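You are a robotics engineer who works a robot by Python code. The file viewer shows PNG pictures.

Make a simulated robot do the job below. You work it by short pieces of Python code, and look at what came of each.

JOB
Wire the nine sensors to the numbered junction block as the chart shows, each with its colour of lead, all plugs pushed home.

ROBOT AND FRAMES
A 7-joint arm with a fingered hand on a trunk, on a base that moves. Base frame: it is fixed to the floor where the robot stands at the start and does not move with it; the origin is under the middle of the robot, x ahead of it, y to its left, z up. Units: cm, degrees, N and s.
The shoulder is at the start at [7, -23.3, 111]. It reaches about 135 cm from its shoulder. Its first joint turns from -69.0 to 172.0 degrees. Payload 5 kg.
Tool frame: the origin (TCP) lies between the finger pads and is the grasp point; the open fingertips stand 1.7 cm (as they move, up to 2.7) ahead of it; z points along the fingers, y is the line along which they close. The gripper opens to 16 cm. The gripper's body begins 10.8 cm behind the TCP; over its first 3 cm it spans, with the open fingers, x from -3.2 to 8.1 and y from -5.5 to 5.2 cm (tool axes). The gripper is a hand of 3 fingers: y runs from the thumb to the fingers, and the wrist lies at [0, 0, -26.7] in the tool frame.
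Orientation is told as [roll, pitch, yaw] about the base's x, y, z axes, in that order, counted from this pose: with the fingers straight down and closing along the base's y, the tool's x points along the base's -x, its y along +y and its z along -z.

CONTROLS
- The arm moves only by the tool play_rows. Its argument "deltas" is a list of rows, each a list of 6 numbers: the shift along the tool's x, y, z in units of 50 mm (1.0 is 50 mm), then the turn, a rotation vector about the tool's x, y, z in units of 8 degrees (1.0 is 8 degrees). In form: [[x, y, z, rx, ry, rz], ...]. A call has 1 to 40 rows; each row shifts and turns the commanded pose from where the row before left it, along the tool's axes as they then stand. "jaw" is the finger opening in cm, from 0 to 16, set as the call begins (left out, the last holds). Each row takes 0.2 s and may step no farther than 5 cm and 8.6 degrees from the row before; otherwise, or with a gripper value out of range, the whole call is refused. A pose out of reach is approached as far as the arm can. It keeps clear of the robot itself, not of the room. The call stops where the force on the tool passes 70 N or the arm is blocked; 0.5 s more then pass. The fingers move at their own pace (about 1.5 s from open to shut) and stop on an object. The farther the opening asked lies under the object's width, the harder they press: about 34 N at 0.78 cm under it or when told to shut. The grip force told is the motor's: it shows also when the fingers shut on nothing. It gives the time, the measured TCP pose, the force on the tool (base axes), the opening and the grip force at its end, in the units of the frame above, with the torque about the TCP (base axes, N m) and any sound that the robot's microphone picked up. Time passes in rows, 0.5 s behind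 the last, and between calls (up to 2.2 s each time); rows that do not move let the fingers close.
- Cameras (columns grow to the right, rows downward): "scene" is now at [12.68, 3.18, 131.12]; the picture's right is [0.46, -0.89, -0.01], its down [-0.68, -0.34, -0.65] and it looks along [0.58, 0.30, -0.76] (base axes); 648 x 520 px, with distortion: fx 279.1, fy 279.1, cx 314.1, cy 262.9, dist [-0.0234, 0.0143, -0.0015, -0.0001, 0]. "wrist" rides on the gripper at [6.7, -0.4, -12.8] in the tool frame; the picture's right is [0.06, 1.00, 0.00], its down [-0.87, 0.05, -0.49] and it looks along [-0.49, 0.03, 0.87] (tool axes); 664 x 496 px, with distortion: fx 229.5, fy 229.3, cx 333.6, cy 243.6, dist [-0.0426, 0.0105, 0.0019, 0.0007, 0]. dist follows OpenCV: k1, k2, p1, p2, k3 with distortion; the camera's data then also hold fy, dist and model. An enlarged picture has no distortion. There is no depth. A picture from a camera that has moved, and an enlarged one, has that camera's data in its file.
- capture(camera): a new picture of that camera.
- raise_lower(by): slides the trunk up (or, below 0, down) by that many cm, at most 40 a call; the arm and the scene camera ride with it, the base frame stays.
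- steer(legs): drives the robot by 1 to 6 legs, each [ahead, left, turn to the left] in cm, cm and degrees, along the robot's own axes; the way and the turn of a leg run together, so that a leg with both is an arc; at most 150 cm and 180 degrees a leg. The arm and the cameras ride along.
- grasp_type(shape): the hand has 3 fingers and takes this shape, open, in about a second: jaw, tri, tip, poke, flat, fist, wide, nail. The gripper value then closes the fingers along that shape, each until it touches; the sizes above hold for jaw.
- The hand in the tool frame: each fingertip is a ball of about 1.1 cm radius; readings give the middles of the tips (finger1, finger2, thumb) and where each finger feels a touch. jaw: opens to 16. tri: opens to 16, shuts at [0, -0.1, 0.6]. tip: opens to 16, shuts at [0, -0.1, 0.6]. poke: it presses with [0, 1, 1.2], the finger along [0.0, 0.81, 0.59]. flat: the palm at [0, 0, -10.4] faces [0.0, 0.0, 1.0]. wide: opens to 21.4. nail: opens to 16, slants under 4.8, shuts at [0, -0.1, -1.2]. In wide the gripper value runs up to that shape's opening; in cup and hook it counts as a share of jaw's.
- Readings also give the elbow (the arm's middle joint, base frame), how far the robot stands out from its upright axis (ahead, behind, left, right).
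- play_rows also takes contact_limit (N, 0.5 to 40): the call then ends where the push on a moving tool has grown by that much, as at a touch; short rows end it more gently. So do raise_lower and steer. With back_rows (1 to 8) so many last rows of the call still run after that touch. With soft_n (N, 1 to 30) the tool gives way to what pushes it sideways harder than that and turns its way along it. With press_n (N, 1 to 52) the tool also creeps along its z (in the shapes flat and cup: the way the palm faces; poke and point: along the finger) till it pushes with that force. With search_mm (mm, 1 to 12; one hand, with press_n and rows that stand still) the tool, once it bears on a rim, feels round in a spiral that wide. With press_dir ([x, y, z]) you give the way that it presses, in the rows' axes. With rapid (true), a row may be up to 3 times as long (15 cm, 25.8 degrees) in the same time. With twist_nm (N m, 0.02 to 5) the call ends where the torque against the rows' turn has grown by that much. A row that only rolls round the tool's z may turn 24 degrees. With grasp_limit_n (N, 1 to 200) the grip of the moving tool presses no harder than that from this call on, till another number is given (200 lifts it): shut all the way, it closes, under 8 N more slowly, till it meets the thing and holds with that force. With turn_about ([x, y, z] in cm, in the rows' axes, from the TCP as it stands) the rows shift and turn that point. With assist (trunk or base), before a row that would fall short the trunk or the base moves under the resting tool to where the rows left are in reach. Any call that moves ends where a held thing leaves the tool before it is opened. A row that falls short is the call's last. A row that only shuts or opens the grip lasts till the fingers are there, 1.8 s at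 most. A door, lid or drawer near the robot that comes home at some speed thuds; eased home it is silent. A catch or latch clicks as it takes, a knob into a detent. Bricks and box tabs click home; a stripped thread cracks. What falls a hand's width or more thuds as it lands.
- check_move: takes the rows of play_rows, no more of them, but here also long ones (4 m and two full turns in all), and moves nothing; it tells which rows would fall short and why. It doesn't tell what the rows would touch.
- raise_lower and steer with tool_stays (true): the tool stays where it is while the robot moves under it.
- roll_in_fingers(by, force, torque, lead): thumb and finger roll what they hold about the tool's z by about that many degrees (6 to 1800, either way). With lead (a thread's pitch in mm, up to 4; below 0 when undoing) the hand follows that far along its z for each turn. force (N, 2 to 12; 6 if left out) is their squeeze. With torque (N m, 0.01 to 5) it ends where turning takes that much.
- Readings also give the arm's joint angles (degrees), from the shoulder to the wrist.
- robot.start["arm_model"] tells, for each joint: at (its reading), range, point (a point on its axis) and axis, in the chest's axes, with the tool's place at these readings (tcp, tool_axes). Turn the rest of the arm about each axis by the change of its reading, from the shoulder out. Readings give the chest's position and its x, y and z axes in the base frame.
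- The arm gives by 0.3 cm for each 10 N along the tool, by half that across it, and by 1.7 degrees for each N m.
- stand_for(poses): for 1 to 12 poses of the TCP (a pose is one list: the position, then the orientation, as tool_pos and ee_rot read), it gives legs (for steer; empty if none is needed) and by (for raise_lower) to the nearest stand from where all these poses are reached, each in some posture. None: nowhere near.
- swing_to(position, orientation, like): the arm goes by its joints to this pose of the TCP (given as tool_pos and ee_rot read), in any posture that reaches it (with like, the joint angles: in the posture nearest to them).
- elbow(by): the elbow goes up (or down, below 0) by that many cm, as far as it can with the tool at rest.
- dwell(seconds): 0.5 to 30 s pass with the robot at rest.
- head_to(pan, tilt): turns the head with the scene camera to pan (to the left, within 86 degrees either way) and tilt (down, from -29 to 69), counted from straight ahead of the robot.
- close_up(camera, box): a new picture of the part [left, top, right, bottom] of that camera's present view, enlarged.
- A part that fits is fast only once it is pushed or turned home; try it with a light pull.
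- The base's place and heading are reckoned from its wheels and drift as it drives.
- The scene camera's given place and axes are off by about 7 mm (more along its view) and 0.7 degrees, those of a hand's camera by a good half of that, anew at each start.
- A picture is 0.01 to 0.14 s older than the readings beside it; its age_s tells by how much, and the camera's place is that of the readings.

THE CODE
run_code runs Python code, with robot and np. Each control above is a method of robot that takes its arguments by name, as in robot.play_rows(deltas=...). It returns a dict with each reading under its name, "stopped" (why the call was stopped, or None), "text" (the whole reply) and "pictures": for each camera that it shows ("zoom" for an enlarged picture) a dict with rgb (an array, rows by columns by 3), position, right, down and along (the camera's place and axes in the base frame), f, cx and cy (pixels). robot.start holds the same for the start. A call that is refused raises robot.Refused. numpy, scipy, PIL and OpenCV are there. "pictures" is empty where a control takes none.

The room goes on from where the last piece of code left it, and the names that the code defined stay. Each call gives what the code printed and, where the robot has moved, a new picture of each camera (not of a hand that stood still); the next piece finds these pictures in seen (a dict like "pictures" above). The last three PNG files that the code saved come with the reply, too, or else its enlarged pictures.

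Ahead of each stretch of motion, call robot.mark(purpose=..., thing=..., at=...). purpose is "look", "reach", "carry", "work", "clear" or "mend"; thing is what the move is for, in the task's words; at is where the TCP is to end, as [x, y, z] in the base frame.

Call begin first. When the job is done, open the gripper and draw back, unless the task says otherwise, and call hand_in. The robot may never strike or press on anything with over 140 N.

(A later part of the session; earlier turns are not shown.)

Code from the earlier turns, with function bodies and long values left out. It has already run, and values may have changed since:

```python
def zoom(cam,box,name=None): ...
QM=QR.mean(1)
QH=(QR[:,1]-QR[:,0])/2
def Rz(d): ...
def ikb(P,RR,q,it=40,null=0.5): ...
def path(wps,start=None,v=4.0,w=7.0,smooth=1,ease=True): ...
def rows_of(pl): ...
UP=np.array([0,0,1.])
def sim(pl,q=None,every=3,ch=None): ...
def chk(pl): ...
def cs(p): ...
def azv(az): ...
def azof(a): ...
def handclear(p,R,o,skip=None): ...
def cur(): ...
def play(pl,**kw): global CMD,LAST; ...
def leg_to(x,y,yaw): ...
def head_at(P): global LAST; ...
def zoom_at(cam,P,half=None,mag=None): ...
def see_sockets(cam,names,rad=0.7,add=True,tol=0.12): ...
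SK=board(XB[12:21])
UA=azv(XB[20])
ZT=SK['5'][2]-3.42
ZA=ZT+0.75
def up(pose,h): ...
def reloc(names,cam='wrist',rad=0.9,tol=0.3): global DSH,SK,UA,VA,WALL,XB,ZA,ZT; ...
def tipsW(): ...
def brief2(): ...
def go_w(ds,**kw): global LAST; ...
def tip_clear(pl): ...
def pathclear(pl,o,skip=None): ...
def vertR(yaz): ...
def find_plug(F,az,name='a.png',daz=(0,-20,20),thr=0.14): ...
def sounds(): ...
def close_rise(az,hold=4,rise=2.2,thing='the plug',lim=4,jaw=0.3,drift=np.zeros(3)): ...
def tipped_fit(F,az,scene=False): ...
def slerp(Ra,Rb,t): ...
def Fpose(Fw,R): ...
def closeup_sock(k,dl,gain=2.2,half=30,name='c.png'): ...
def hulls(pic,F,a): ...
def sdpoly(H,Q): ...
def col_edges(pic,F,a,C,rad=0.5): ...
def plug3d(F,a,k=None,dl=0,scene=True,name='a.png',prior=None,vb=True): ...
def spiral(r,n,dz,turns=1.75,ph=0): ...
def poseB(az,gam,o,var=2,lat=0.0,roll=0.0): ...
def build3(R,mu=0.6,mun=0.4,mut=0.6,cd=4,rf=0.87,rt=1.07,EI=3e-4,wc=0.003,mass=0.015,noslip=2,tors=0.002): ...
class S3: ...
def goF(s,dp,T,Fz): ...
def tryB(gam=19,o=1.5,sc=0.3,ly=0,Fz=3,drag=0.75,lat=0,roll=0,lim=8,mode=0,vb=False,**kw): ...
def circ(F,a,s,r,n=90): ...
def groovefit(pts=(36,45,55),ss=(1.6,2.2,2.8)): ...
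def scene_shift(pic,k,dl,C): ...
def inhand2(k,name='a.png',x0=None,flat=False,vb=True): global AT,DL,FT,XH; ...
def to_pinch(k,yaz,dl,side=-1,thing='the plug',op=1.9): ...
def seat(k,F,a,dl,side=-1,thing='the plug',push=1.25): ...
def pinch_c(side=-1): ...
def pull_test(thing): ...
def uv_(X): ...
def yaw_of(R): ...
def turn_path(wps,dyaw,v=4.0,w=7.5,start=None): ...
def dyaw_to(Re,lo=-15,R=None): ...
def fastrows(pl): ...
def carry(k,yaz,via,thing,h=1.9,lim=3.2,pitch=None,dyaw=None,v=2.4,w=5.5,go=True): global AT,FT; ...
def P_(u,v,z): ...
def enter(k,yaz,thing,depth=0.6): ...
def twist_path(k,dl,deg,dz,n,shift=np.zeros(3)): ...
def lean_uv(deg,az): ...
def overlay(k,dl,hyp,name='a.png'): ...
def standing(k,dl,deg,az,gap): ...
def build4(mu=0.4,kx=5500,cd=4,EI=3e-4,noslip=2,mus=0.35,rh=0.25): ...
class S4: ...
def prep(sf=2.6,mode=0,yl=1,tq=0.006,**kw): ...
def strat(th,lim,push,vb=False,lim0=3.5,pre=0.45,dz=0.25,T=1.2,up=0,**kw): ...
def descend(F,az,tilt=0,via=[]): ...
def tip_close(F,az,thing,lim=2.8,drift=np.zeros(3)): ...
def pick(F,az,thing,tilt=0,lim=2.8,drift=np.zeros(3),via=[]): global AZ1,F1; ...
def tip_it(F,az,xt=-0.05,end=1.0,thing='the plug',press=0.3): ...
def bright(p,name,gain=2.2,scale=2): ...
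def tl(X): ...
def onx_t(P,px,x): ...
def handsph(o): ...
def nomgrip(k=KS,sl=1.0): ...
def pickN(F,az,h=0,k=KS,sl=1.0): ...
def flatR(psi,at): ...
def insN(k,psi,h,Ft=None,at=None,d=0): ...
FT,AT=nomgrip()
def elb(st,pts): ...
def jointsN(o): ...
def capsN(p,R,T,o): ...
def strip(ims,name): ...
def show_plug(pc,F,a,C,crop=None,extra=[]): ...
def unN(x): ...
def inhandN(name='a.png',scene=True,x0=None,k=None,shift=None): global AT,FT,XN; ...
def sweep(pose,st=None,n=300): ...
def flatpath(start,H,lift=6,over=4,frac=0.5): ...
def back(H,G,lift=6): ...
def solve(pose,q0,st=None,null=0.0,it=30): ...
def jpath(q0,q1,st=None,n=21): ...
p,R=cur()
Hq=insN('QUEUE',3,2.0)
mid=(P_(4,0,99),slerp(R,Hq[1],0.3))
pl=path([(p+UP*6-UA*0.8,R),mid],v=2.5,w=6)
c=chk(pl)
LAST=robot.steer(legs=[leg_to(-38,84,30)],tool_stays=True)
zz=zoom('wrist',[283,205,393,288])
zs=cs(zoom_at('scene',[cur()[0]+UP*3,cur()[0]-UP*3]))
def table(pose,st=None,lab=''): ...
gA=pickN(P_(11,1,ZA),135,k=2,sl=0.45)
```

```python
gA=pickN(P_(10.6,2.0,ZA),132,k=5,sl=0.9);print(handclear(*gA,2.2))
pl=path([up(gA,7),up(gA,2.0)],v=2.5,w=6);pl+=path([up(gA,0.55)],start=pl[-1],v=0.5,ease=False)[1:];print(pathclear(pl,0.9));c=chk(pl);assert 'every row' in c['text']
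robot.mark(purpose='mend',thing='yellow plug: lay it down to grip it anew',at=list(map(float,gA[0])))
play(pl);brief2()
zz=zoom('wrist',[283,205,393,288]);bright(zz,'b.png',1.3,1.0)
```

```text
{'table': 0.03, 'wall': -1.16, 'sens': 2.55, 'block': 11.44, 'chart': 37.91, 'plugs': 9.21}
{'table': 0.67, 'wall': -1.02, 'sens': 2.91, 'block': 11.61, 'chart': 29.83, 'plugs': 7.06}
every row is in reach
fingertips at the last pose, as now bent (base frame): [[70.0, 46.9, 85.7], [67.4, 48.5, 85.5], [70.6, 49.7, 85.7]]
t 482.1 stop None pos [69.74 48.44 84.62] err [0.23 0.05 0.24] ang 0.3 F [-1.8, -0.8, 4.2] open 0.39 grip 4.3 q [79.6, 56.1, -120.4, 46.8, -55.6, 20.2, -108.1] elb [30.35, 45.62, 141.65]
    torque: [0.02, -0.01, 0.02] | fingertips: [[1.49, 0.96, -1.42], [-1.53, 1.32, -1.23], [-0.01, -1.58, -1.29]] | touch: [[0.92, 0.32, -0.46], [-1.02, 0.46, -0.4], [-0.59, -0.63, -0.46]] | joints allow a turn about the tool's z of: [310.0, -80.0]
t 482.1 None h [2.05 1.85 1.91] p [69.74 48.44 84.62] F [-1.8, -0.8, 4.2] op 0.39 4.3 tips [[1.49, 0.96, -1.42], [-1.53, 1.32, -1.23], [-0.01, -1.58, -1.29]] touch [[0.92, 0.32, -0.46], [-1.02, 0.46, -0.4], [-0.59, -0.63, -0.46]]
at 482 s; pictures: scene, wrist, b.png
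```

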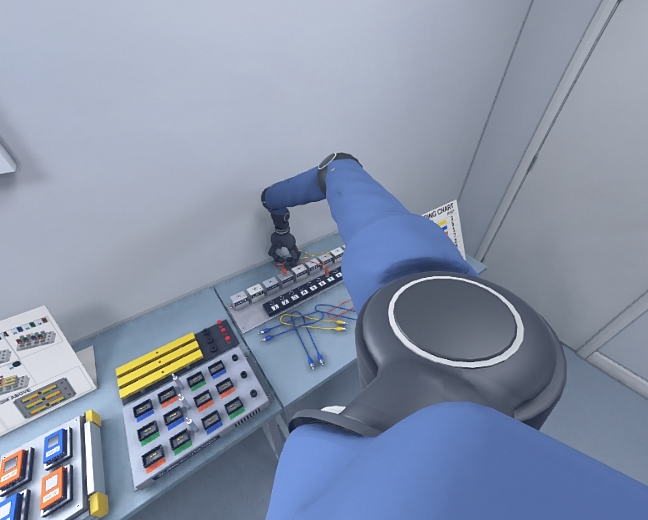

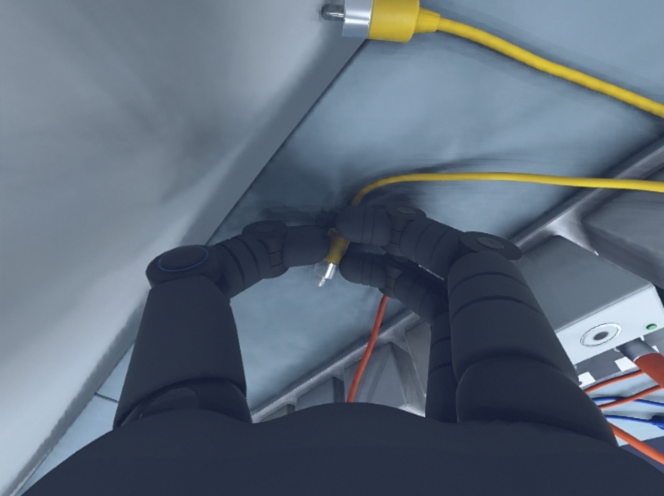

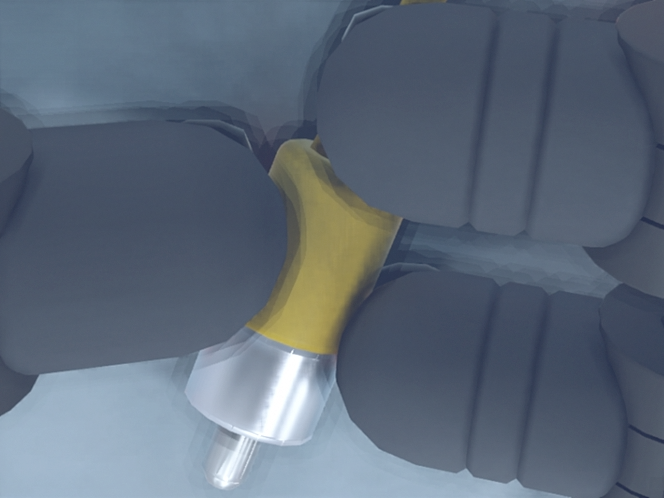

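```python
go_w([0*UP]*2,jaw=2.5,grasp_limit_n=200);brief2()
p,R=cur();F1,AZ1=find_plug(p+R@np.array([-2.2,-0.6,0]),124,'a.png',thr=0.05)
def repN():
    a=azv(AZ1);l=np.cross(UP,a);T=tipsW();print('lateral',(T-F1)@l,'s',-(T-F1)@a,'h',T[:,2]-ZT,'skew %.1f'%((yaw_of(cur()[1])-90-AZ1+180)%360-180))
repN()
```

```text
t 484.5 None h [1.87 1.72 1.87] p [69.73 48.43 84.62] F [0.18, 0.01, 0.55] op 2.46 0.0 tips [[1.57, 2.41, -1.23], [-1.51, 2.27, -1.09], [0.03, -2.41, -1.25]] touch None
plug [68.49 50.61 84.75] az 100.4 score 0.23 u 11.2
lateral [ 0.16  1.89 -2.78] s [5.06 2.51 0.95] h [1.87 1.72 1.87] skew 36.7
at 485 s; pictures: scene, wrist, a.png
```

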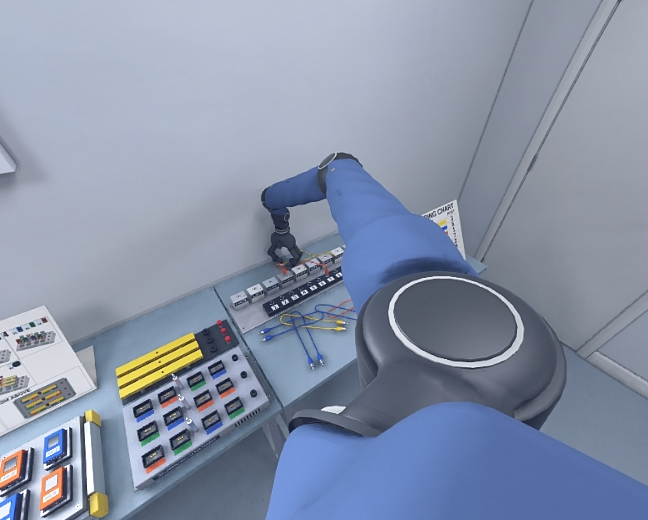

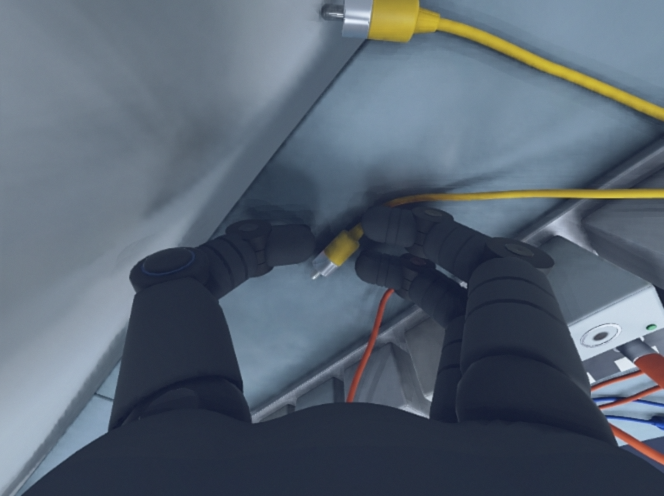

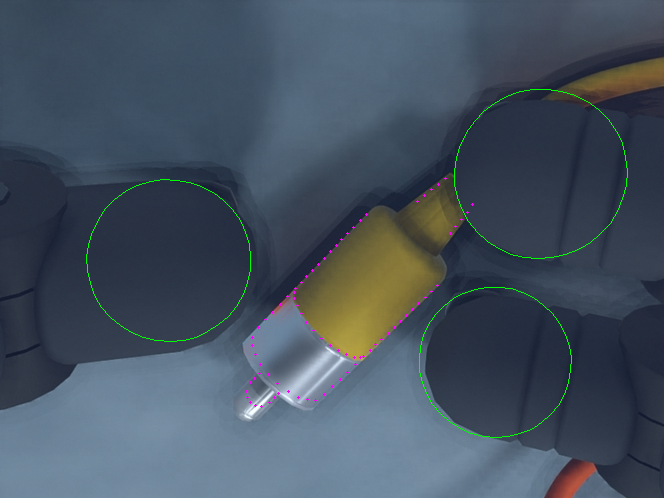

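```python
def pickC(F,az,k=3,xc=-0.45,h=0.0):
    """level hand; middle of the plug's body at tool x=xc; h = nails over the table"""
    R=vertR(az+90+k);c=np.array([F[0],F[1],ZT-0.16+h])-azv(az)*1.5;return c-R@np.array([xc,-0.08,0]),R
for k in (3,8,12): print(k,handclear(*pickC(F1,AZ1,k,h=0.3),2.2))
g1=pickC(F1,AZ1,10,h=0.55);g1=(g1[0]-UA*0.15,g1[1])
robot.mark(purpose='reach',thing='yellow plug for QUEUE',at=list(map(float,g1[0]-UP*0.5)))
play(path([g1],v=0.4,w=6),jaw=2.2,contact_limit=5);brief2()
F1,AZ1=find_plug(F1,AZ1,'a.png',thr=0.05);repN()
zs=cs(zoom_at('scene',[cur()[0]+UP*3,cur()[0]-UP*3]));bright(zs,'c.png',1.3,1.3)
```

```text
3 {'table': 0.34, 'wall': -2.05, 'sens': 1.2, 'block': 10.17, 'chart': 37.66, 'plugs': 5.3}
8 {'table': 0.34, 'wall': -1.99, 'sens': 1.2, 'block': 10.17, 'chart': 37.69, 'plugs': 5.74}
12 {'table': 0.34, 'wall': -1.91, 'sens': 1.23, 'block': 10.2, 'chart': 37.72, 'plugs': 6.13}
t 486.2 stop None pos [68.49 48.66 84.17] err [-0.21 -0.   -0.21] ang 0.1 F [-0.1, -0.2, 1.9] open 2.17 grip 0.0 q [76.4, 58.0, -112.1, 48.5, -58.8, 15.4, -83.8] elb [29.6, 43.82, 140.86]
    torque: [-0.02, 0.02, 0.03] | fingertips: [[1.53, 2.12, -1.19], [-1.49, 2.19, -1.09], [0.02, -2.29, -1.26]] | joints allow a turn about the tool's z of: [280.0, -100.0]
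t 486.2 None h [1.4  1.3  1.46] p [68.46 48.64 84.19] F [-0.1, -0.2, 1.9] op 2.17 0.0 tips [[1.53, 2.12, -1.19], [-1.49, 2.19, -1.09], [0.02, -2.29, -1.26]] touch None
plug [67.45 51.37 84.75] az 91.1 score 0.20 u 10.3
lateral [ 0.54  1.6  -3.12] s [4.89 2.06 2.01] h [1.4  1.3  1.46] skew 19.2
at 487 s; pictures: scene, wrist, a.png, c.png
```

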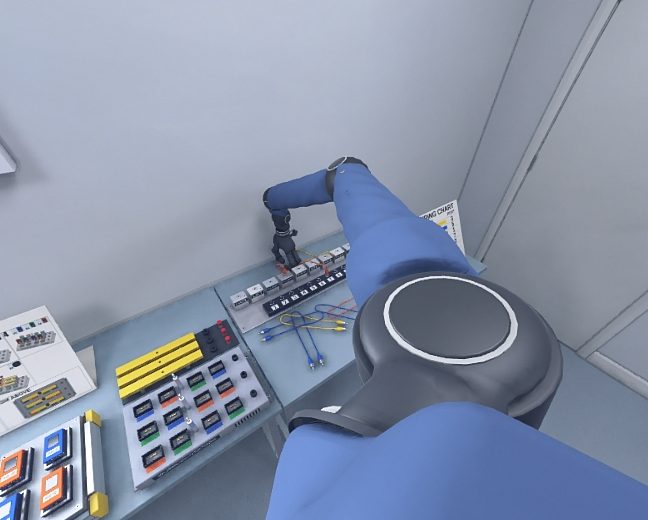

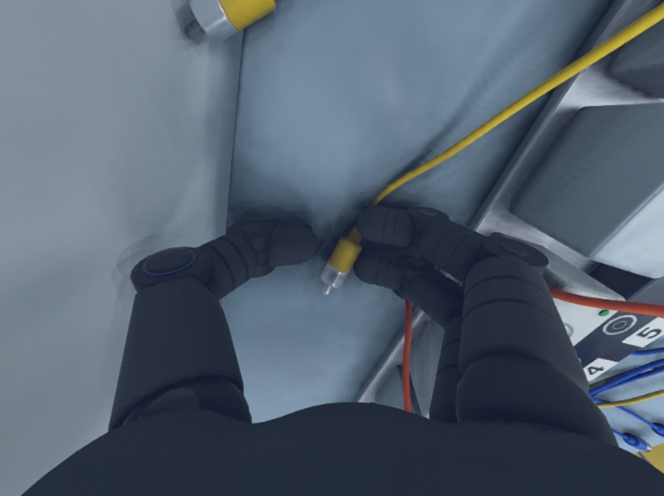

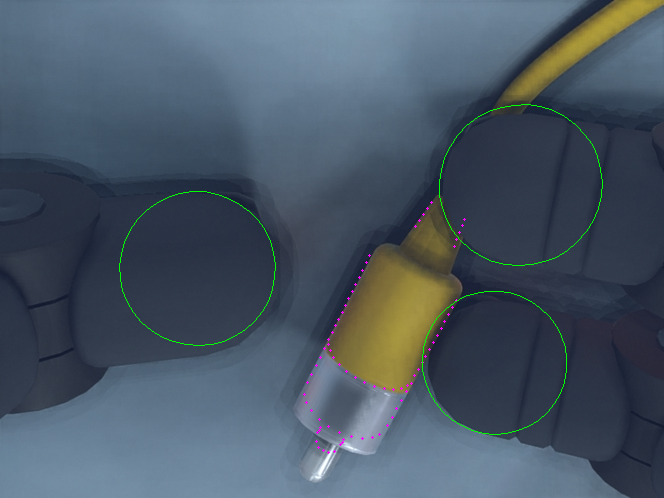

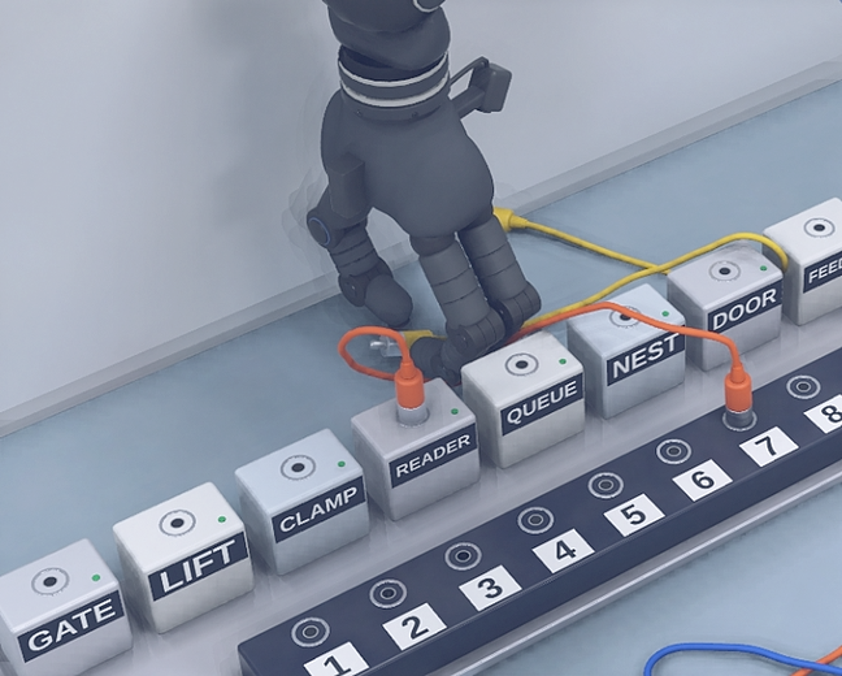

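```python
a=azv(AZ1);robot.mark(purpose='mend',thing='yellow plug for QUEUE: lift off its cord',at=list(map(float,cur()[0]+UP*1.8+a*0.8)))
go_w([UP*0.7,UP*0.7+a*0.3,UP*0.4+a*0.5],jaw=3.0);brief2()
F1,AZ1=find_plug(F1,AZ1,'a.png',thr=0.05);repN()
```

```text
t 487.9 None h [3.23 3.03 3.31] p [68.56 49.58 86.01] F [-0.3, 0.1, 0.2] op 3.1 0.1 tips [[1.43, 2.58, -1.22], [-1.47, 2.58, -1.02], [0.0, -2.68, -1.3]] touch None
plug [66.5  51.25 84.75] az 106.1 score 0.24 u 9.3
lateral [ 0.94  1.16 -4.19] s [3.79 0.9  1.97] h [3.23 3.03 3.31] skew 4.3
at 488 s; pictures: scene, wrist, a.png
```

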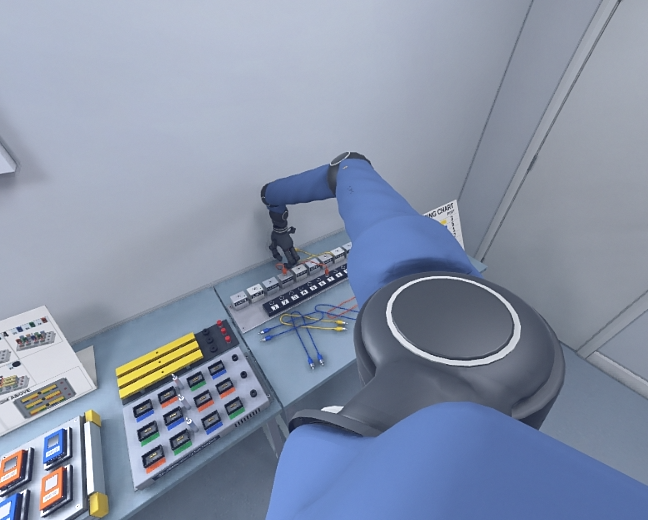

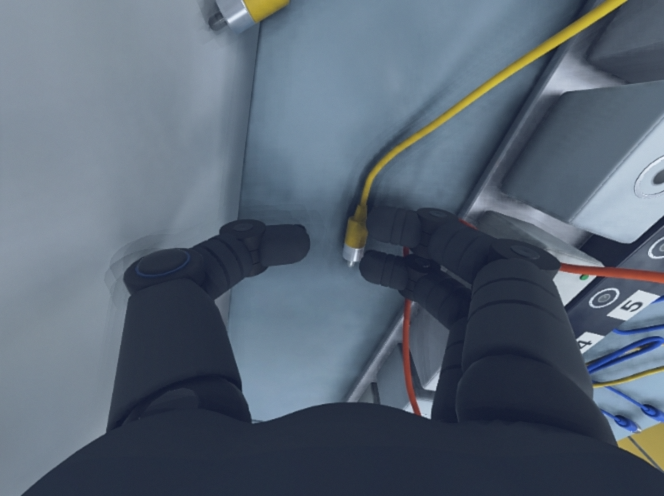

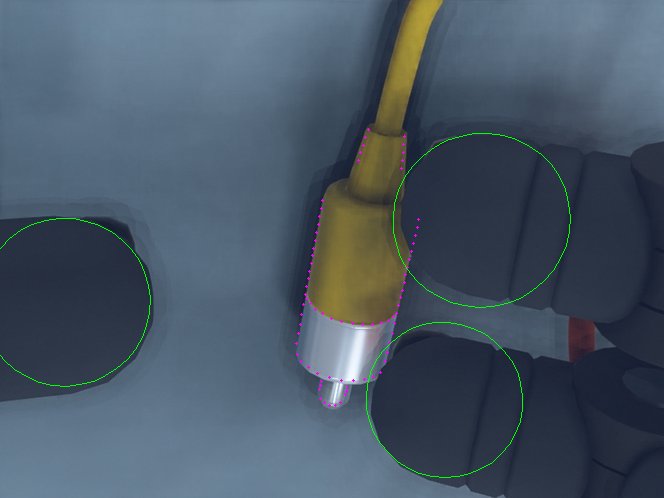

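```python
a=azv(AZ1);l=np.cross(UP,a);T=tipsW();d=l*(1.85-(T[:2].mean(0)-F1)@l)+a*(-(T[1]-F1)@a-0.47);p,R=cur();print(d,handclear(p+d-UP*1.9,R,3.1))
robot.mark(purpose='reach',thing='yellow plug for QUEUE',at=list(map(float,p+d-UP*2.1)))
go_w([d*0.7-UP*0.1,d*0.3-UP*0.4,-UP*0.6,-UP*0.45,-UP*0.2],contact_limit=4);brief2()
F1,AZ1=find_plug(F1,AZ1,'a.png',daz=(0,),thr=0.1);repN()
```

```text
[-0.89  0.19  0.  ] {'table': 0.25, 'wall': -1.05, 'sens': -0.13, 'block': 8.9, 'chart': 37.79, 'plugs': 4.23}
t 489.4 stopped in row 5: the force on the tool changed by as much as was asked; the commanded pose now lies on the row's line, as far along as the tool got h [2.06 1.94 2.12] p [67.48 49.74 84.83] F [2.0, -0.6, 0.9] op 3.05 0.1 tips [[1.43, 2.58, -1.22], [-1.55, 2.57, -1.09], [0.0, -2.68, -1.3]] touch [None, [-1.87, 8.02, -5.01], None]
plug [66.44 51.14 84.75] az 106.1 score 0.26 u 9.2
lateral [ 1.86  2.06 -3.29] s [3.25 0.28 1.45] h [2.06 1.94 2.12] skew 4.1
at 489 s; pictures: scene, wrist, a.png
```

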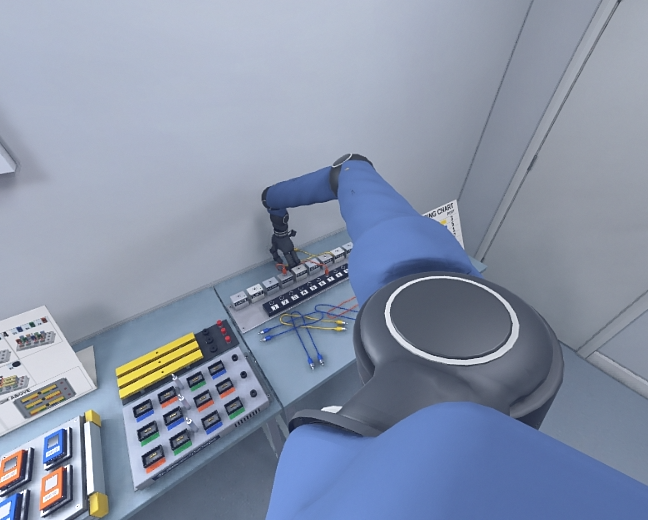

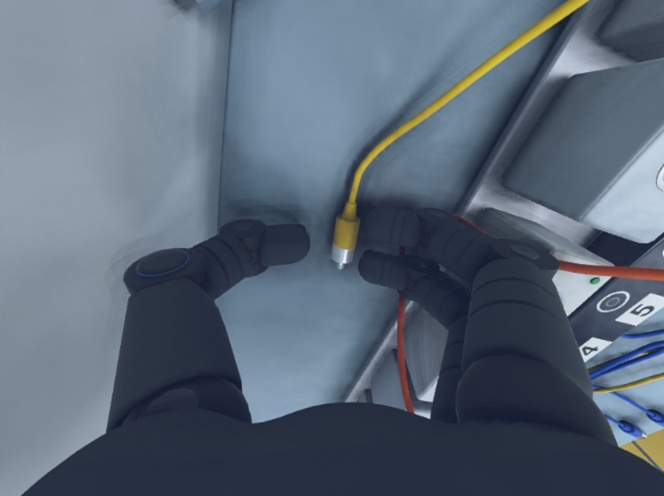

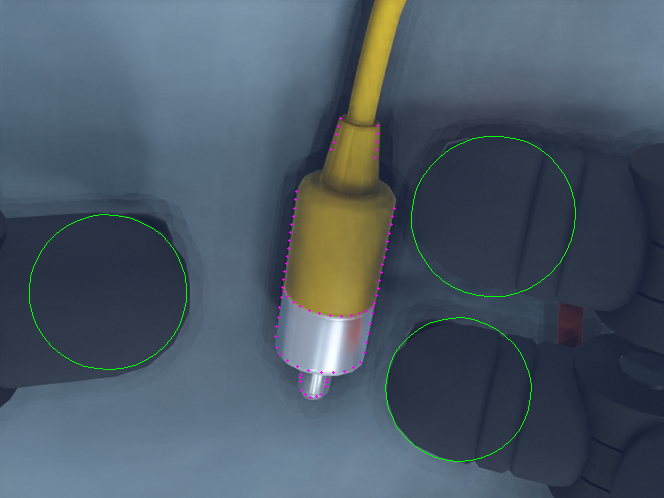

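```python
a=azv(AZ1);l=np.cross(UP,a)
go_w([-l*0.3-a*0.17-UP*0.15,-l*0.1-UP*0.3,-l*0.1-UP*0.22],contact_limit=5);brief2()
if not LAST['stopped']:
    go_w([0*UP]*2,jaw=2.0);brief2()
F1,AZ1=find_plug(F1-l*0.7,AZ1,'a.png',daz=(0,),thr=0.1);repN()
```

```text
t 490.5 None h [1.39 1.27 1.47] p [68.2  49.77 84.17] F [-0.3, -0.4, 0.3] op 3.06 0.2 tips [[1.43, 2.58, -1.22], [-1.44, 2.57, -1.09], [0.0, -2.68, -1.3]] touch None
t 492.1 None h [1.4  1.35 1.47] p [68.2  49.76 84.17] F [-0.37, 0.01, 0.36] op 1.86 0.2 tips [[1.5, 2.01, -1.23], [-1.51, 1.98, -1.17], [-0.12, -2.19, -1.3]] touch None
plug [67.37 51.43 84.75] az 102.2 score 0.24 u 10.2
lateral [ 1.33  1.72 -2.61] s [3.57 0.58 1.38] h [1.4  1.35 1.47] skew 8.1
at 492 s; pictures: scene, wrist, a.png
```

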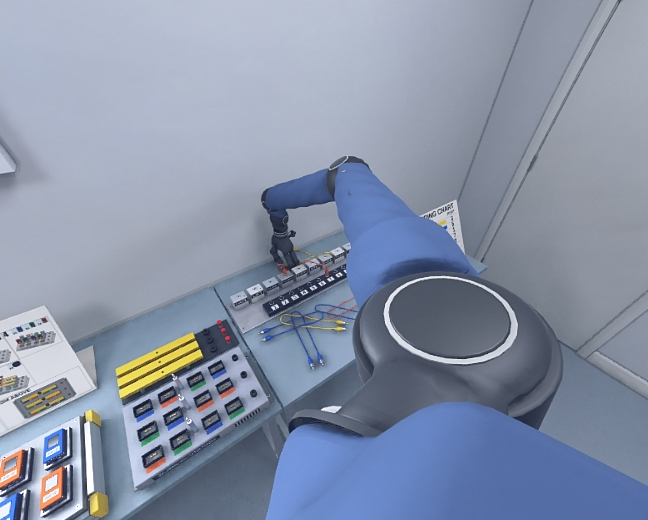

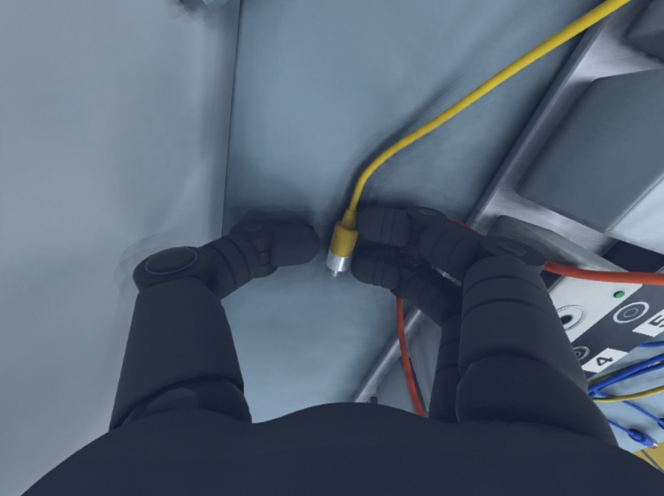

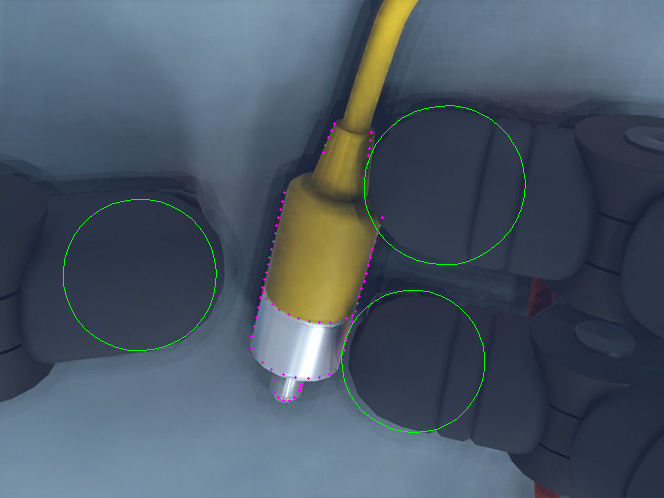

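```python
a=azv(AZ1);l=np.cross(UP,a)
go_w([a*0.22+l*0.1-UP*0.2,-UP*0.08,0*UP],press_n=3);brief2()
go_w([0*UP]*2,jaw=0,grasp_limit_n=5,press_n=3);brief2()
F1,AZ1=find_plug(F1,AZ1,'a.png',daz=(0,),thr=0.05);repN()
```

```text
t 493.0 None h [1.12 1.11 1.25] p [68.09 49.88 83.95] F [-0.1, 0.5, 1.8] op 2.04 0.0 tips [[1.49, 2.1, -1.17], [-1.54, 2.03, -1.16], [-0.12, -2.19, -1.3]] touch [[1.46, 2.02, -0.19], None, [0.08, -2.18, -0.11]]
t 494.0 None h [1.09 1.12 1.21] p [68.04 49.88 83.94] F [-0.61, -0.58, 3.03] op 1.14 5.0 tips [[1.43, 1.63, -1.15], [-1.49, 1.35, -1.18], [-0.04, -1.94, -1.27]] touch [[1.24, 1.16, -0.52], [-1.42, 0.8, -0.64], [-0.11, -1.19, -0.77]]
plug [67.81 51.67 84.75] az 100.4 score 0.22 u 10.6
lateral [ 1.45  1.68 -1.81] s [3.49 0.57 1.43] h [1.09 1.12 1.21] skew 9.9
at 494 s; pictures: scene, wrist, a.png
```

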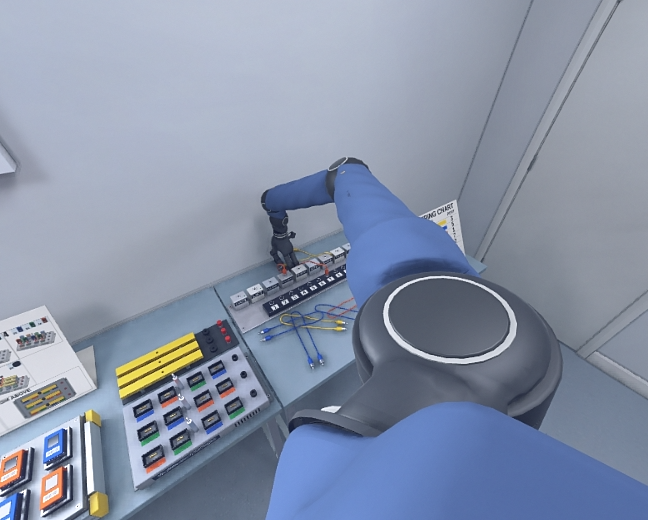

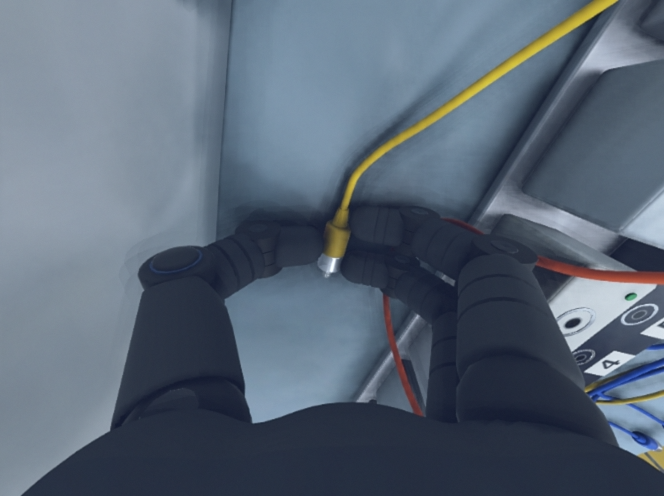

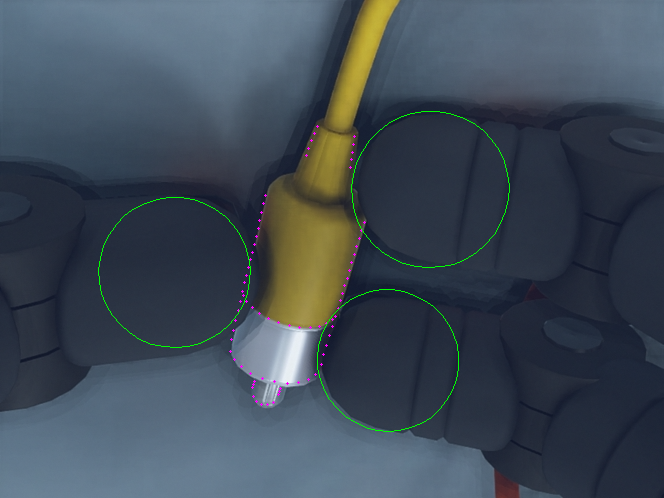

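```python
robot.mark(purpose='carry',thing='yellow plug for QUEUE',at=list(map(float,cur()[0]+UP*7)))
go_w([UP*0.4,UP*0.8,UP*1.2,UP*1.6-UA*0.1,UP*1.8-UA*0.3,UP*1.2-UA*0.4]);brief2()
inhandN(x0=[0.57,0,-0.75,9,0])
```

```text
t 495.7 None h [8.01 7.97 8.09] p [67.17 49.95 90.79] F [-0.2, -0.4, -1.8] op 0.95 5.3 tips [[1.46, 1.44, -1.22], [-1.49, 1.35, -1.18], [0.02, -1.66, -1.3]] touch [[1.05, 0.79, -1.0], [-1.34, 0.44, -0.94], [-0.06, -0.73, -1.04]]
in hand: s2 0.51 y -0.02 z -0.76 skew 7.9 pitch 2.2 shift [ 0.11 -0.05] score 0.48 | tip [-2.74 -0.4  -0.87]
at 496 s; pictures: scene, wrist, a.png
```

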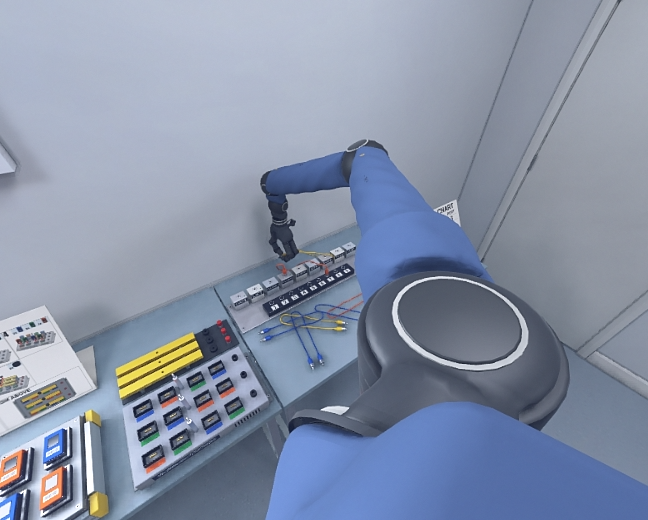

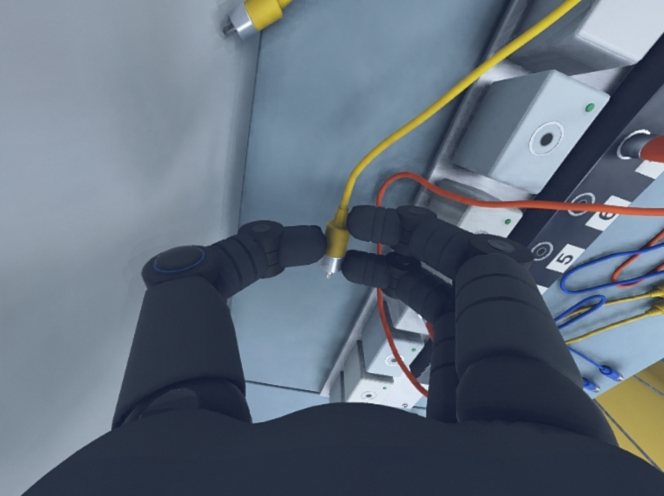

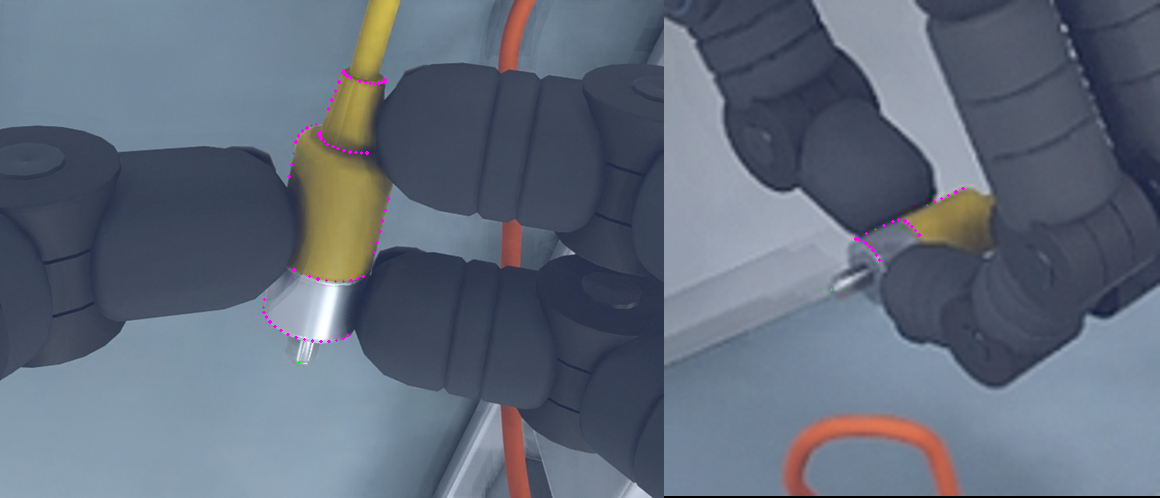

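```python
def plan_flat(k,psi,h=2.2,via=None,top=None,v=3.0,w=7.0,t0=0.0,t1=0.85,dyaw=None):
    """face of the plug runs along a smooth arc; the hand yaws and pitches on the way"""
    p,R=cur();F0=p+R@FT;H=insN(k,psi,h);Fe=SK[k]+UP*h
    top=max(F0[2]+3,Fe[2]+6) if top is None else top
    C=[F0]+([np.array(x,float) for x in via] if via is not None else [np.r_[F0[:2]*0.8+Fe[:2]*0.2,top+1],np.r_[Fe[:2]*0.95+F0[:2]*0.05,top+1]])+[Fe]
    from scipy.interpolate import BSpline
    n=len(C);kk=min(3,n-1);sp=BSpline(np.r_[[0]*kk,np.linspace(0,1,n-kk+1),[1]*kk],np.array(C),kk)
    ya=azof(R[:,1]);yb=azof(H[1][:,1]);dy=(yb-ya+180)%360-180 if dyaw is None else dyaw;Rb=Rz(-dy)@H[1];W=[]
    for t in np.linspace(0,1,25)[1:]:
        u=np.clip((t-t0)/(t1-t0),0,1);W.append(Fpose(sp(t),Rz(dy*u)@slerp(R,Rb,u)))
    return path(W,v=v,w=w,smooth=0),dy
def check(pl,o=0.95,every=0):
    pc=pathclear(pl,o);r=robot.check_move(deltas=rows_of(pl)[:40]);print(len(pl)-1,'rows',pc,'|',r['text'].split('\n')[0])
    if every: sim(pl,every=every)
    return 'every row is in reach' in r['text'],pc
pl,dy=plan_flat('QUEUE',4,top=98);print(dy,tip_clear(pl));check(pl,every=3)
```

```text
80.60102238604759 1.25
20 rows {'table': 4.04, 'wall': -0.28, 'sens': 1.83, 'block': 2.25, 'chart': 21.71, 'plugs': 1.29} | would fall short: row 15, 16, 17, 18, 19 (row 15: joint 3, 7 at its end (1 is at the shoulder); short by 0.6 cm and 6.0 degrees; another posture of the arm reaches the last pose; with assist the robot looks for a place from which the rows are in reach)
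0 [67.2 49.9 90.8] [  81.   62. -110.   56.  -64.   11.  -83.] e0.0 elb [ 29.  40. 144.] ([43.8, 39.8, 43.3, 42.6], 7.2)
3 [66.8 49.5 93.5] [  86.   64. -113.   67.  -66.   -4.  -87.] e0.0 elb [ 28.  39. 146.] ([45.0, 41.9, 45.9, 43.5], 8.5)
6 [65.8 49.  96. ] [  88.   68. -114.   81.  -65.  -25.  -92.] e0.0 elb [ 27.  36. 147.] ([45.0, 41.9, 46.3, 42.6], 11.6)
9 [64.5 48.5 97.6] [  86.   74. -114.   94.  -56.  -46. -104.] e0.0 elb [ 23.  31. 147.] ([44.0, 39.4, 44.2, 40.7], 15.7)
12 [62.8 48.1 98.3] [  80.   82. -119.  103.  -14.  -61. -142.] e0.0 elb [ 17.  25. 146.] ([44.6, 33.8, 36.4, 38.0], 20.0)
15 [61.  47.7 98.2] [  81.   79. -142.  101.   48.  -53. -172.] e6.2 elb [ 18.  26. 145.] ([43.3, 28.6, 29.5, 34.3], 23.8)
18 [59.4 47.3 97.1] [  69.   71. -147.   88.   83.  -40. -172.] e15.5 elb [ 22.  31. 139.] ([38.6, 23.7, 23.8, 30.0], 26.2)
20 [58.4 46.9 94.1] [  57.   68. -142.   81.   84.  -37. -172.] e12.2 elb [ 21.  32. 134.] ([35.8, 20.5, 20.5, 27.0], 27.2)
at 496 s; pictures: scene, wrist
```

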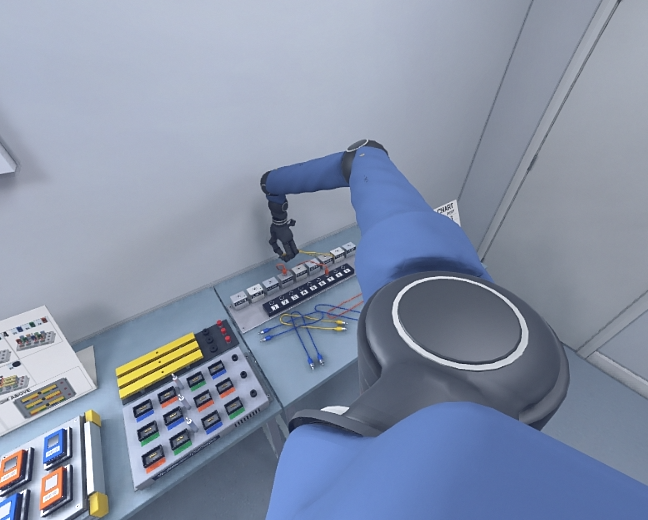

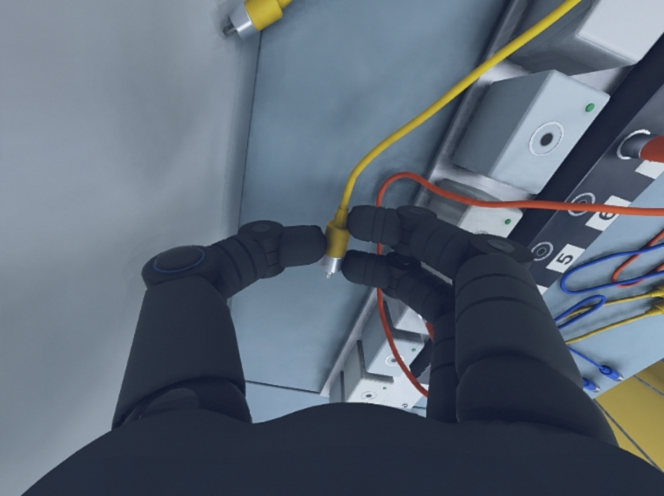

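```python
res=[]
seeds=np.array([[57,68,-142,81,70,-37,-150],[-31,129,-24,100,39,-42,-154],[20,110,-70,100,50,-40,-150],[-53,132,3,130,-62,-100,-68],[100,70,-130,110,30,-70,-140]],float)
S=[(x,y,yaw,h,psi) for x in (-38.3,-46,-54) for y in (60,72,84.4) for yaw in (15,30,45,60) for h in (-20,-10,0,10,20,30) for psi in (-8,4)]
P=[];RR=[]
for x,y,yaw,h,psi in S:
    H=insN('QUEUE',psi,1.0);ca=Rz(yaw);cp=np.array([x,y,110.9+h])+ca@[0.8,-0.8,0];P.append(ca.T@(H[0]-cp));RR.append(ca.T@H[1])
n=len(seeds);q,e,pts=ikb(np.repeat(np.array(P),n,0),np.repeat(np.array(RR),n,0),np.tile(seeds,(len(S),1)),it=60)
m=np.where((e<0.3)&(q[:,6]<0),(QH-np.abs(q-QM)).min(1),-99).reshape(-1,n);i=m.argmax(1);mm=m.max(1);qq=q.reshape(-1,n,7)[np.arange(len(S)),i]
for j in np.argsort(-mm)[:8]: print(S[j],int(mm[j]),qq[j].round(0))
print()
for j in range(len(S)):
    if S[j][:2]==(-38.3,84.4) and mm[j]>-5: print(S[j],int(mm[j]),qq[j].round(0))
```

```text
(-46, 60, 30, -20, -8) 19 [ -20.  127.    1.  121.   -9.  -68. -138.]
(-54, 60, 45, -20, -8) 18 [  -1.  128.  -33.  116.    4.  -62. -142.]
(-54, 60, 30, -20, -8) 18 [ -27.  128.    4.  111.   -5.  -62. -140.]
(-54, 84.4, 60, -10, -8) 18 [  -4.  128.  -95.  104.   64.  -54. -147.]
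(-46, 60, 60, 10, -8) 18 [-37. 121. -37. 117. -51. -97. -57.]
(-54, 72, 30, -20, -8) 17 [ -17.  129.  -17.  110.   13.  -55. -148.]
(-54, 84.4, 30, -20, -8) 17 [  -7.  126.  -32.  106.   24.  -45. -154.]
(-54, 84.4, 30, -20, 4) 17 [ -11.  130.  -39.  102.   41.  -32. -155.]

(-38.3, 84.4, 15, -20, -8) 9 [ -17.  131.  -16.  122.   30.  -53. -162.]
(-38.3, 84.4, 15, -20, 4) 4 [ -15.  130.  -22.  118.   41.  -37. -167.]
(-38.3, 84.4, 15, -10, -8) 0 [ -34.  136.  -19.  119.   57.  -59. -172.]
(-38.3, 84.4, 30, -20, -8) 5 [   5.  133.  -50.  126.   41.  -51. -166.]
(-38.3, 84.4, 30, -20, 4) 2 [   7.  132.  -56.  122.   49.  -34. -170.]
(-38.3, 84.4, 30, 0, -8) 0 [ -54.  147.  -26.  119.  -76. -100.  -18.]
(-38.3, 84.4, 30, 10, -8) 3 [ -62.  140.  -18.  114.  -68. -103.  -31.]
(-38.3, 84.4, 45, -20, -8) 4 [  16.  140.  -80.  127.   54.  -46. -168.]
(-38.3, 84.4, 45, -20, 4) 2 [  20.  139.  -85.  122.   59.  -30. -169.]
(-38.3, 84.4, 45, -10, -8) 1 [ -46.  145.  -54.  125.  -73. -102.   -3.]
(-38.3, 84.4, 45, 0, -8) 10 [ -46.  135.  -46.  122.  -66. -105.  -21.]
(-38.3, 84.4, 45, 10, -8) 7 [ -53.  127.  -37.  116.  -61. -108.  -31.]
(-38.3, 84.4, 60, -20, -8) 2 [  15.  144. -107.  124.   70.  -43. -165.]
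(-38.3, 84.4, 60, -20, 4) 2 [  23.  144. -111.  119.   71.  -27. -166.]
(-38.3, 84.4, 60, -10, -8) 8 [ -42.  133.  -76.  123.  -61. -106.   -5.]
(-38.3, 84.4, 60, 0, -8) 7 [ -40.  125.  -70.  120.  -56. -108.  -20.]
(-38.3, 84.4, 60, 10, -8) 5 [ -41.  115.  -62.  115.  -54. -110.  -29.]
(-38.3, 84.4, 60, 20, -8) 2 [ -46.  105.  -51.  107.  -60. -113.  -31.]
at 496 s; pictures: none, as the robot has not moved
```

```python
p,R=cur();Rv=vertR(yaw_of(R)+3);c=P_(10.9,2.2,ZT-0.16+0.1);tg=(c,Rv);print(handclear(*tg,2.0),uv_(c+Rv@FT))
robot.mark(purpose='mend',thing='yellow plug: set it down, to change the arm posture',at=list(map(float,c)))
pl=path([up(tg,1.2)],v=2);pl+=path([tg],start=pl[-1],v=0.55,ease=False)[1:]
play(pl);brief2()
go_w([0*UP]*2,jaw=2.2,grasp_limit_n=200)
robot.mark(purpose='clear',thing='yellow plug',at=list(map(float,c+UP*8)))
go_w([UP*0.8,UP*1.6,UP*2.6-UA*0.2,UP*2.4-UA*0.6]);brief2()
F1,AZ1=find_plug(c+Rv@FT,103,'a.png',thr=0.1)
```

```text
{'table': 0.15, 'wall': -1.43, 'sens': 0.88, 'block': 9.81, 'chart': 38.56, 'plugs': 4.71} [10.6  3.9]
t 497.1 stop stopped in row 5: the held thing left the tool; the commanded pose is now the measured one pos [68.15 50.27 85.78] err [-0.08  0.    1.84] ang 0.2 F [0.1, 0.2, -0.3] open 0.0 grip 2.8 q [77.5, 59.1, -110.5, 51.7, -60.6, 13.2, -85.7] elb [29.65, 42.93, 141.63]
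    torque: [-0.01, 0.01, -0.03] | fingertips: [[1.49, 0.8, -1.21], [-1.52, 0.96, -1.17], [0.03, -1.03, -1.3]] | joints allow a turn about the tool's z of: [280.0, -100.0] | stopped in row 5: the held thing left the tool; the commanded pose is now the measured one
t 497.1 stopped in row 5: the held thing left the tool; the commanded pose is now the measured one h [2.99 2.96 3.08] p [68.15 50.27 85.78] F [0.1, 0.2, -0.3] op 0.0 2.8 tips [[1.49, 0.8, -1.21], [-1.52, 0.96, -1.17], [0.03, -1.03, -1.3]] touch None
t 500.4 None h [10.38 10.26 10.55] p [67.42 50.   93.18] F [0.8, -0.2, 0.1] op 1.98 0.0 tips [[1.52, 2.26, -1.19], [-1.57, 2.09, -1.07], [-0.01, -2.29, -1.37]] touch None
plug [66.87 50.63 84.75] az 109.3 score 0.29 u 9.6
at 500 s; pictures: scene, wrist, a.png
```

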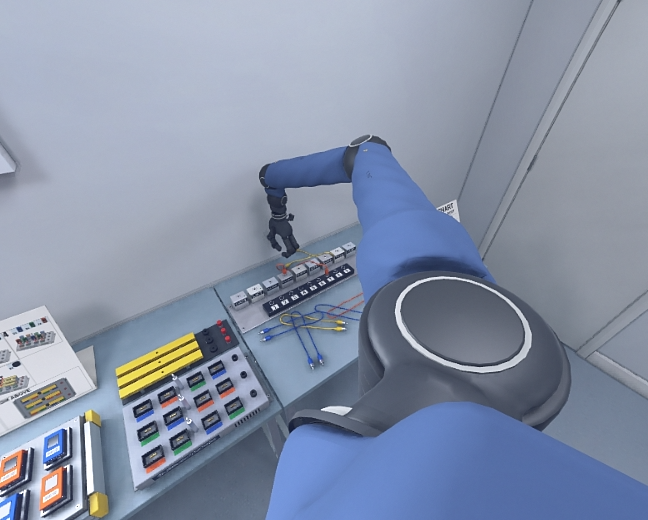

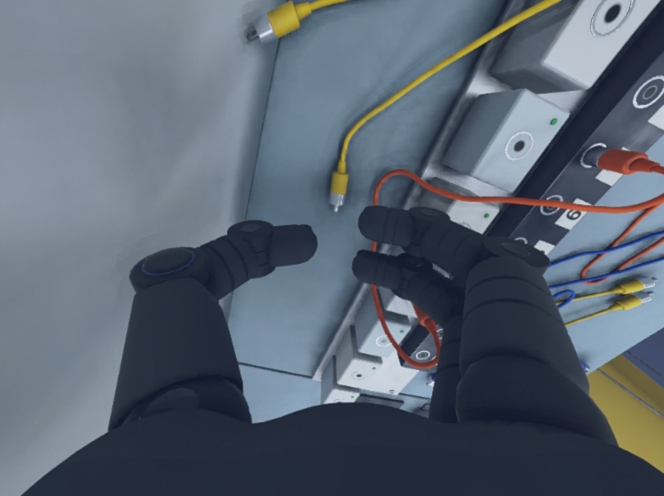

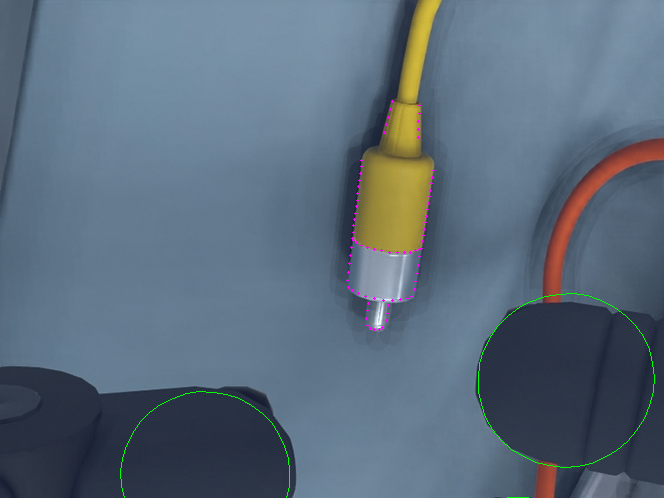

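```python
p,R=cur();q0=np.array(LAST['joint angles'],float)
qD=[39,35,40,30,22,-80,114]
for st_ in [(0,0,103),(-8,3,108),(-15,5,112)]:
  for pitch in (0,0.35,0.7):
    R1=slerp(R,insN('QUEUE',3,2)[1],pitch*0.5);A=(P_(*st_),R1);qa,e=solve(A,q0,null=0.3)
    gP=pickN(F1,AZ1,h=0);B=(P_(*st_),slerp(gP[1],insN('QUEUE',3,2)[1],pitch));qb,e2=solve(B,qD,null=0.3,it=60)
    P,RR,c=jpath(qa,qb);U=np.array([np.r_[uv_(x),x[2]] for x in P])
    print(st_,pitch,qa.round(0),qb.round(0),'e %.1f %.1f'%(e,e2),'max u %.0f'%U[:,0].max(),'min z %.0f'%U[:,2].min(),'dev %.0f'%np.linalg.norm(P-P[0],axis=1).max(),'chart %.0f'%c.min())
```

```text
(0, 0, 103) 0 [  97.   77. -112.   80.  -75.    4.  -80.] [  24.   26.   35.   88.   10. -115.  132.] e 0.0 7.6 max u 34 min z 103 dev 61 chart 37
(0, 0, 103) 0.35 [  90.   83. -105.   95.  -69.  -17.  -84.] [  9.  19.  33. 107.  30. -92.  99.] e 0.0 0.0 max u 24 min z 103 dev 64 chart 36
(0, 0, 103) 0.7 [  84.   87. -103.  105.  -55.  -37.  -95.] [  6.   1.  56. 111. -26. -48. 105.] e 0.0 0.0 max u 17 min z 103 dev 72 chart 35
(-8, 3, 108) 0 [ 101.   85. -109.   96.  -82.    0.  -71.] [  21.   23.   39.  104.    5. -115.  135.] e 0.0 18.5 max u 25 min z 108 dev 67 chart 39
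(-8, 3, 108) 0.35 [  93.   88. -102.  109.  -78.  -20.  -75.] [   2.   21.   31.  120.   27. -101.  107.] e 0.0 0.0 max u 14 min z 108 dev 61 chart 35
(-8, 3, 108) 0.7 [  87.   92. -101.  118.  -67.  -40.  -85.] [  4.  -3.  60. 124. -35. -54. 113.] e 0.0 0.0 max u 8 min z 108 dev 71 chart 37
(-15, 5, 112) 0 [ 95.  90. -97. 108. -84.  -1. -65.] [  19.   22.   40.  116.    4. -115.  136.] e 5.0 28.8 max u 16 min z 112 dev 65 chart 37
(-15, 5, 112) 0.35 [ 88.  93. -91. 120. -84. -19. -67.] [  -3.   22.   32.  131.   25. -109.  112.] e 0.9 0.0 max u 6 min z 112 dev 57 chart 33
(-15, 5, 112) 0.7 [ 84.  95. -93. 129. -78. -40. -75.] [ -2.  -3.  61. 134. -45. -56. 129.] e 0.0 0.0 max u -1 min z 112 dev 64 chart 35
at 500 s; pictures: none, as the robot has not moved
```

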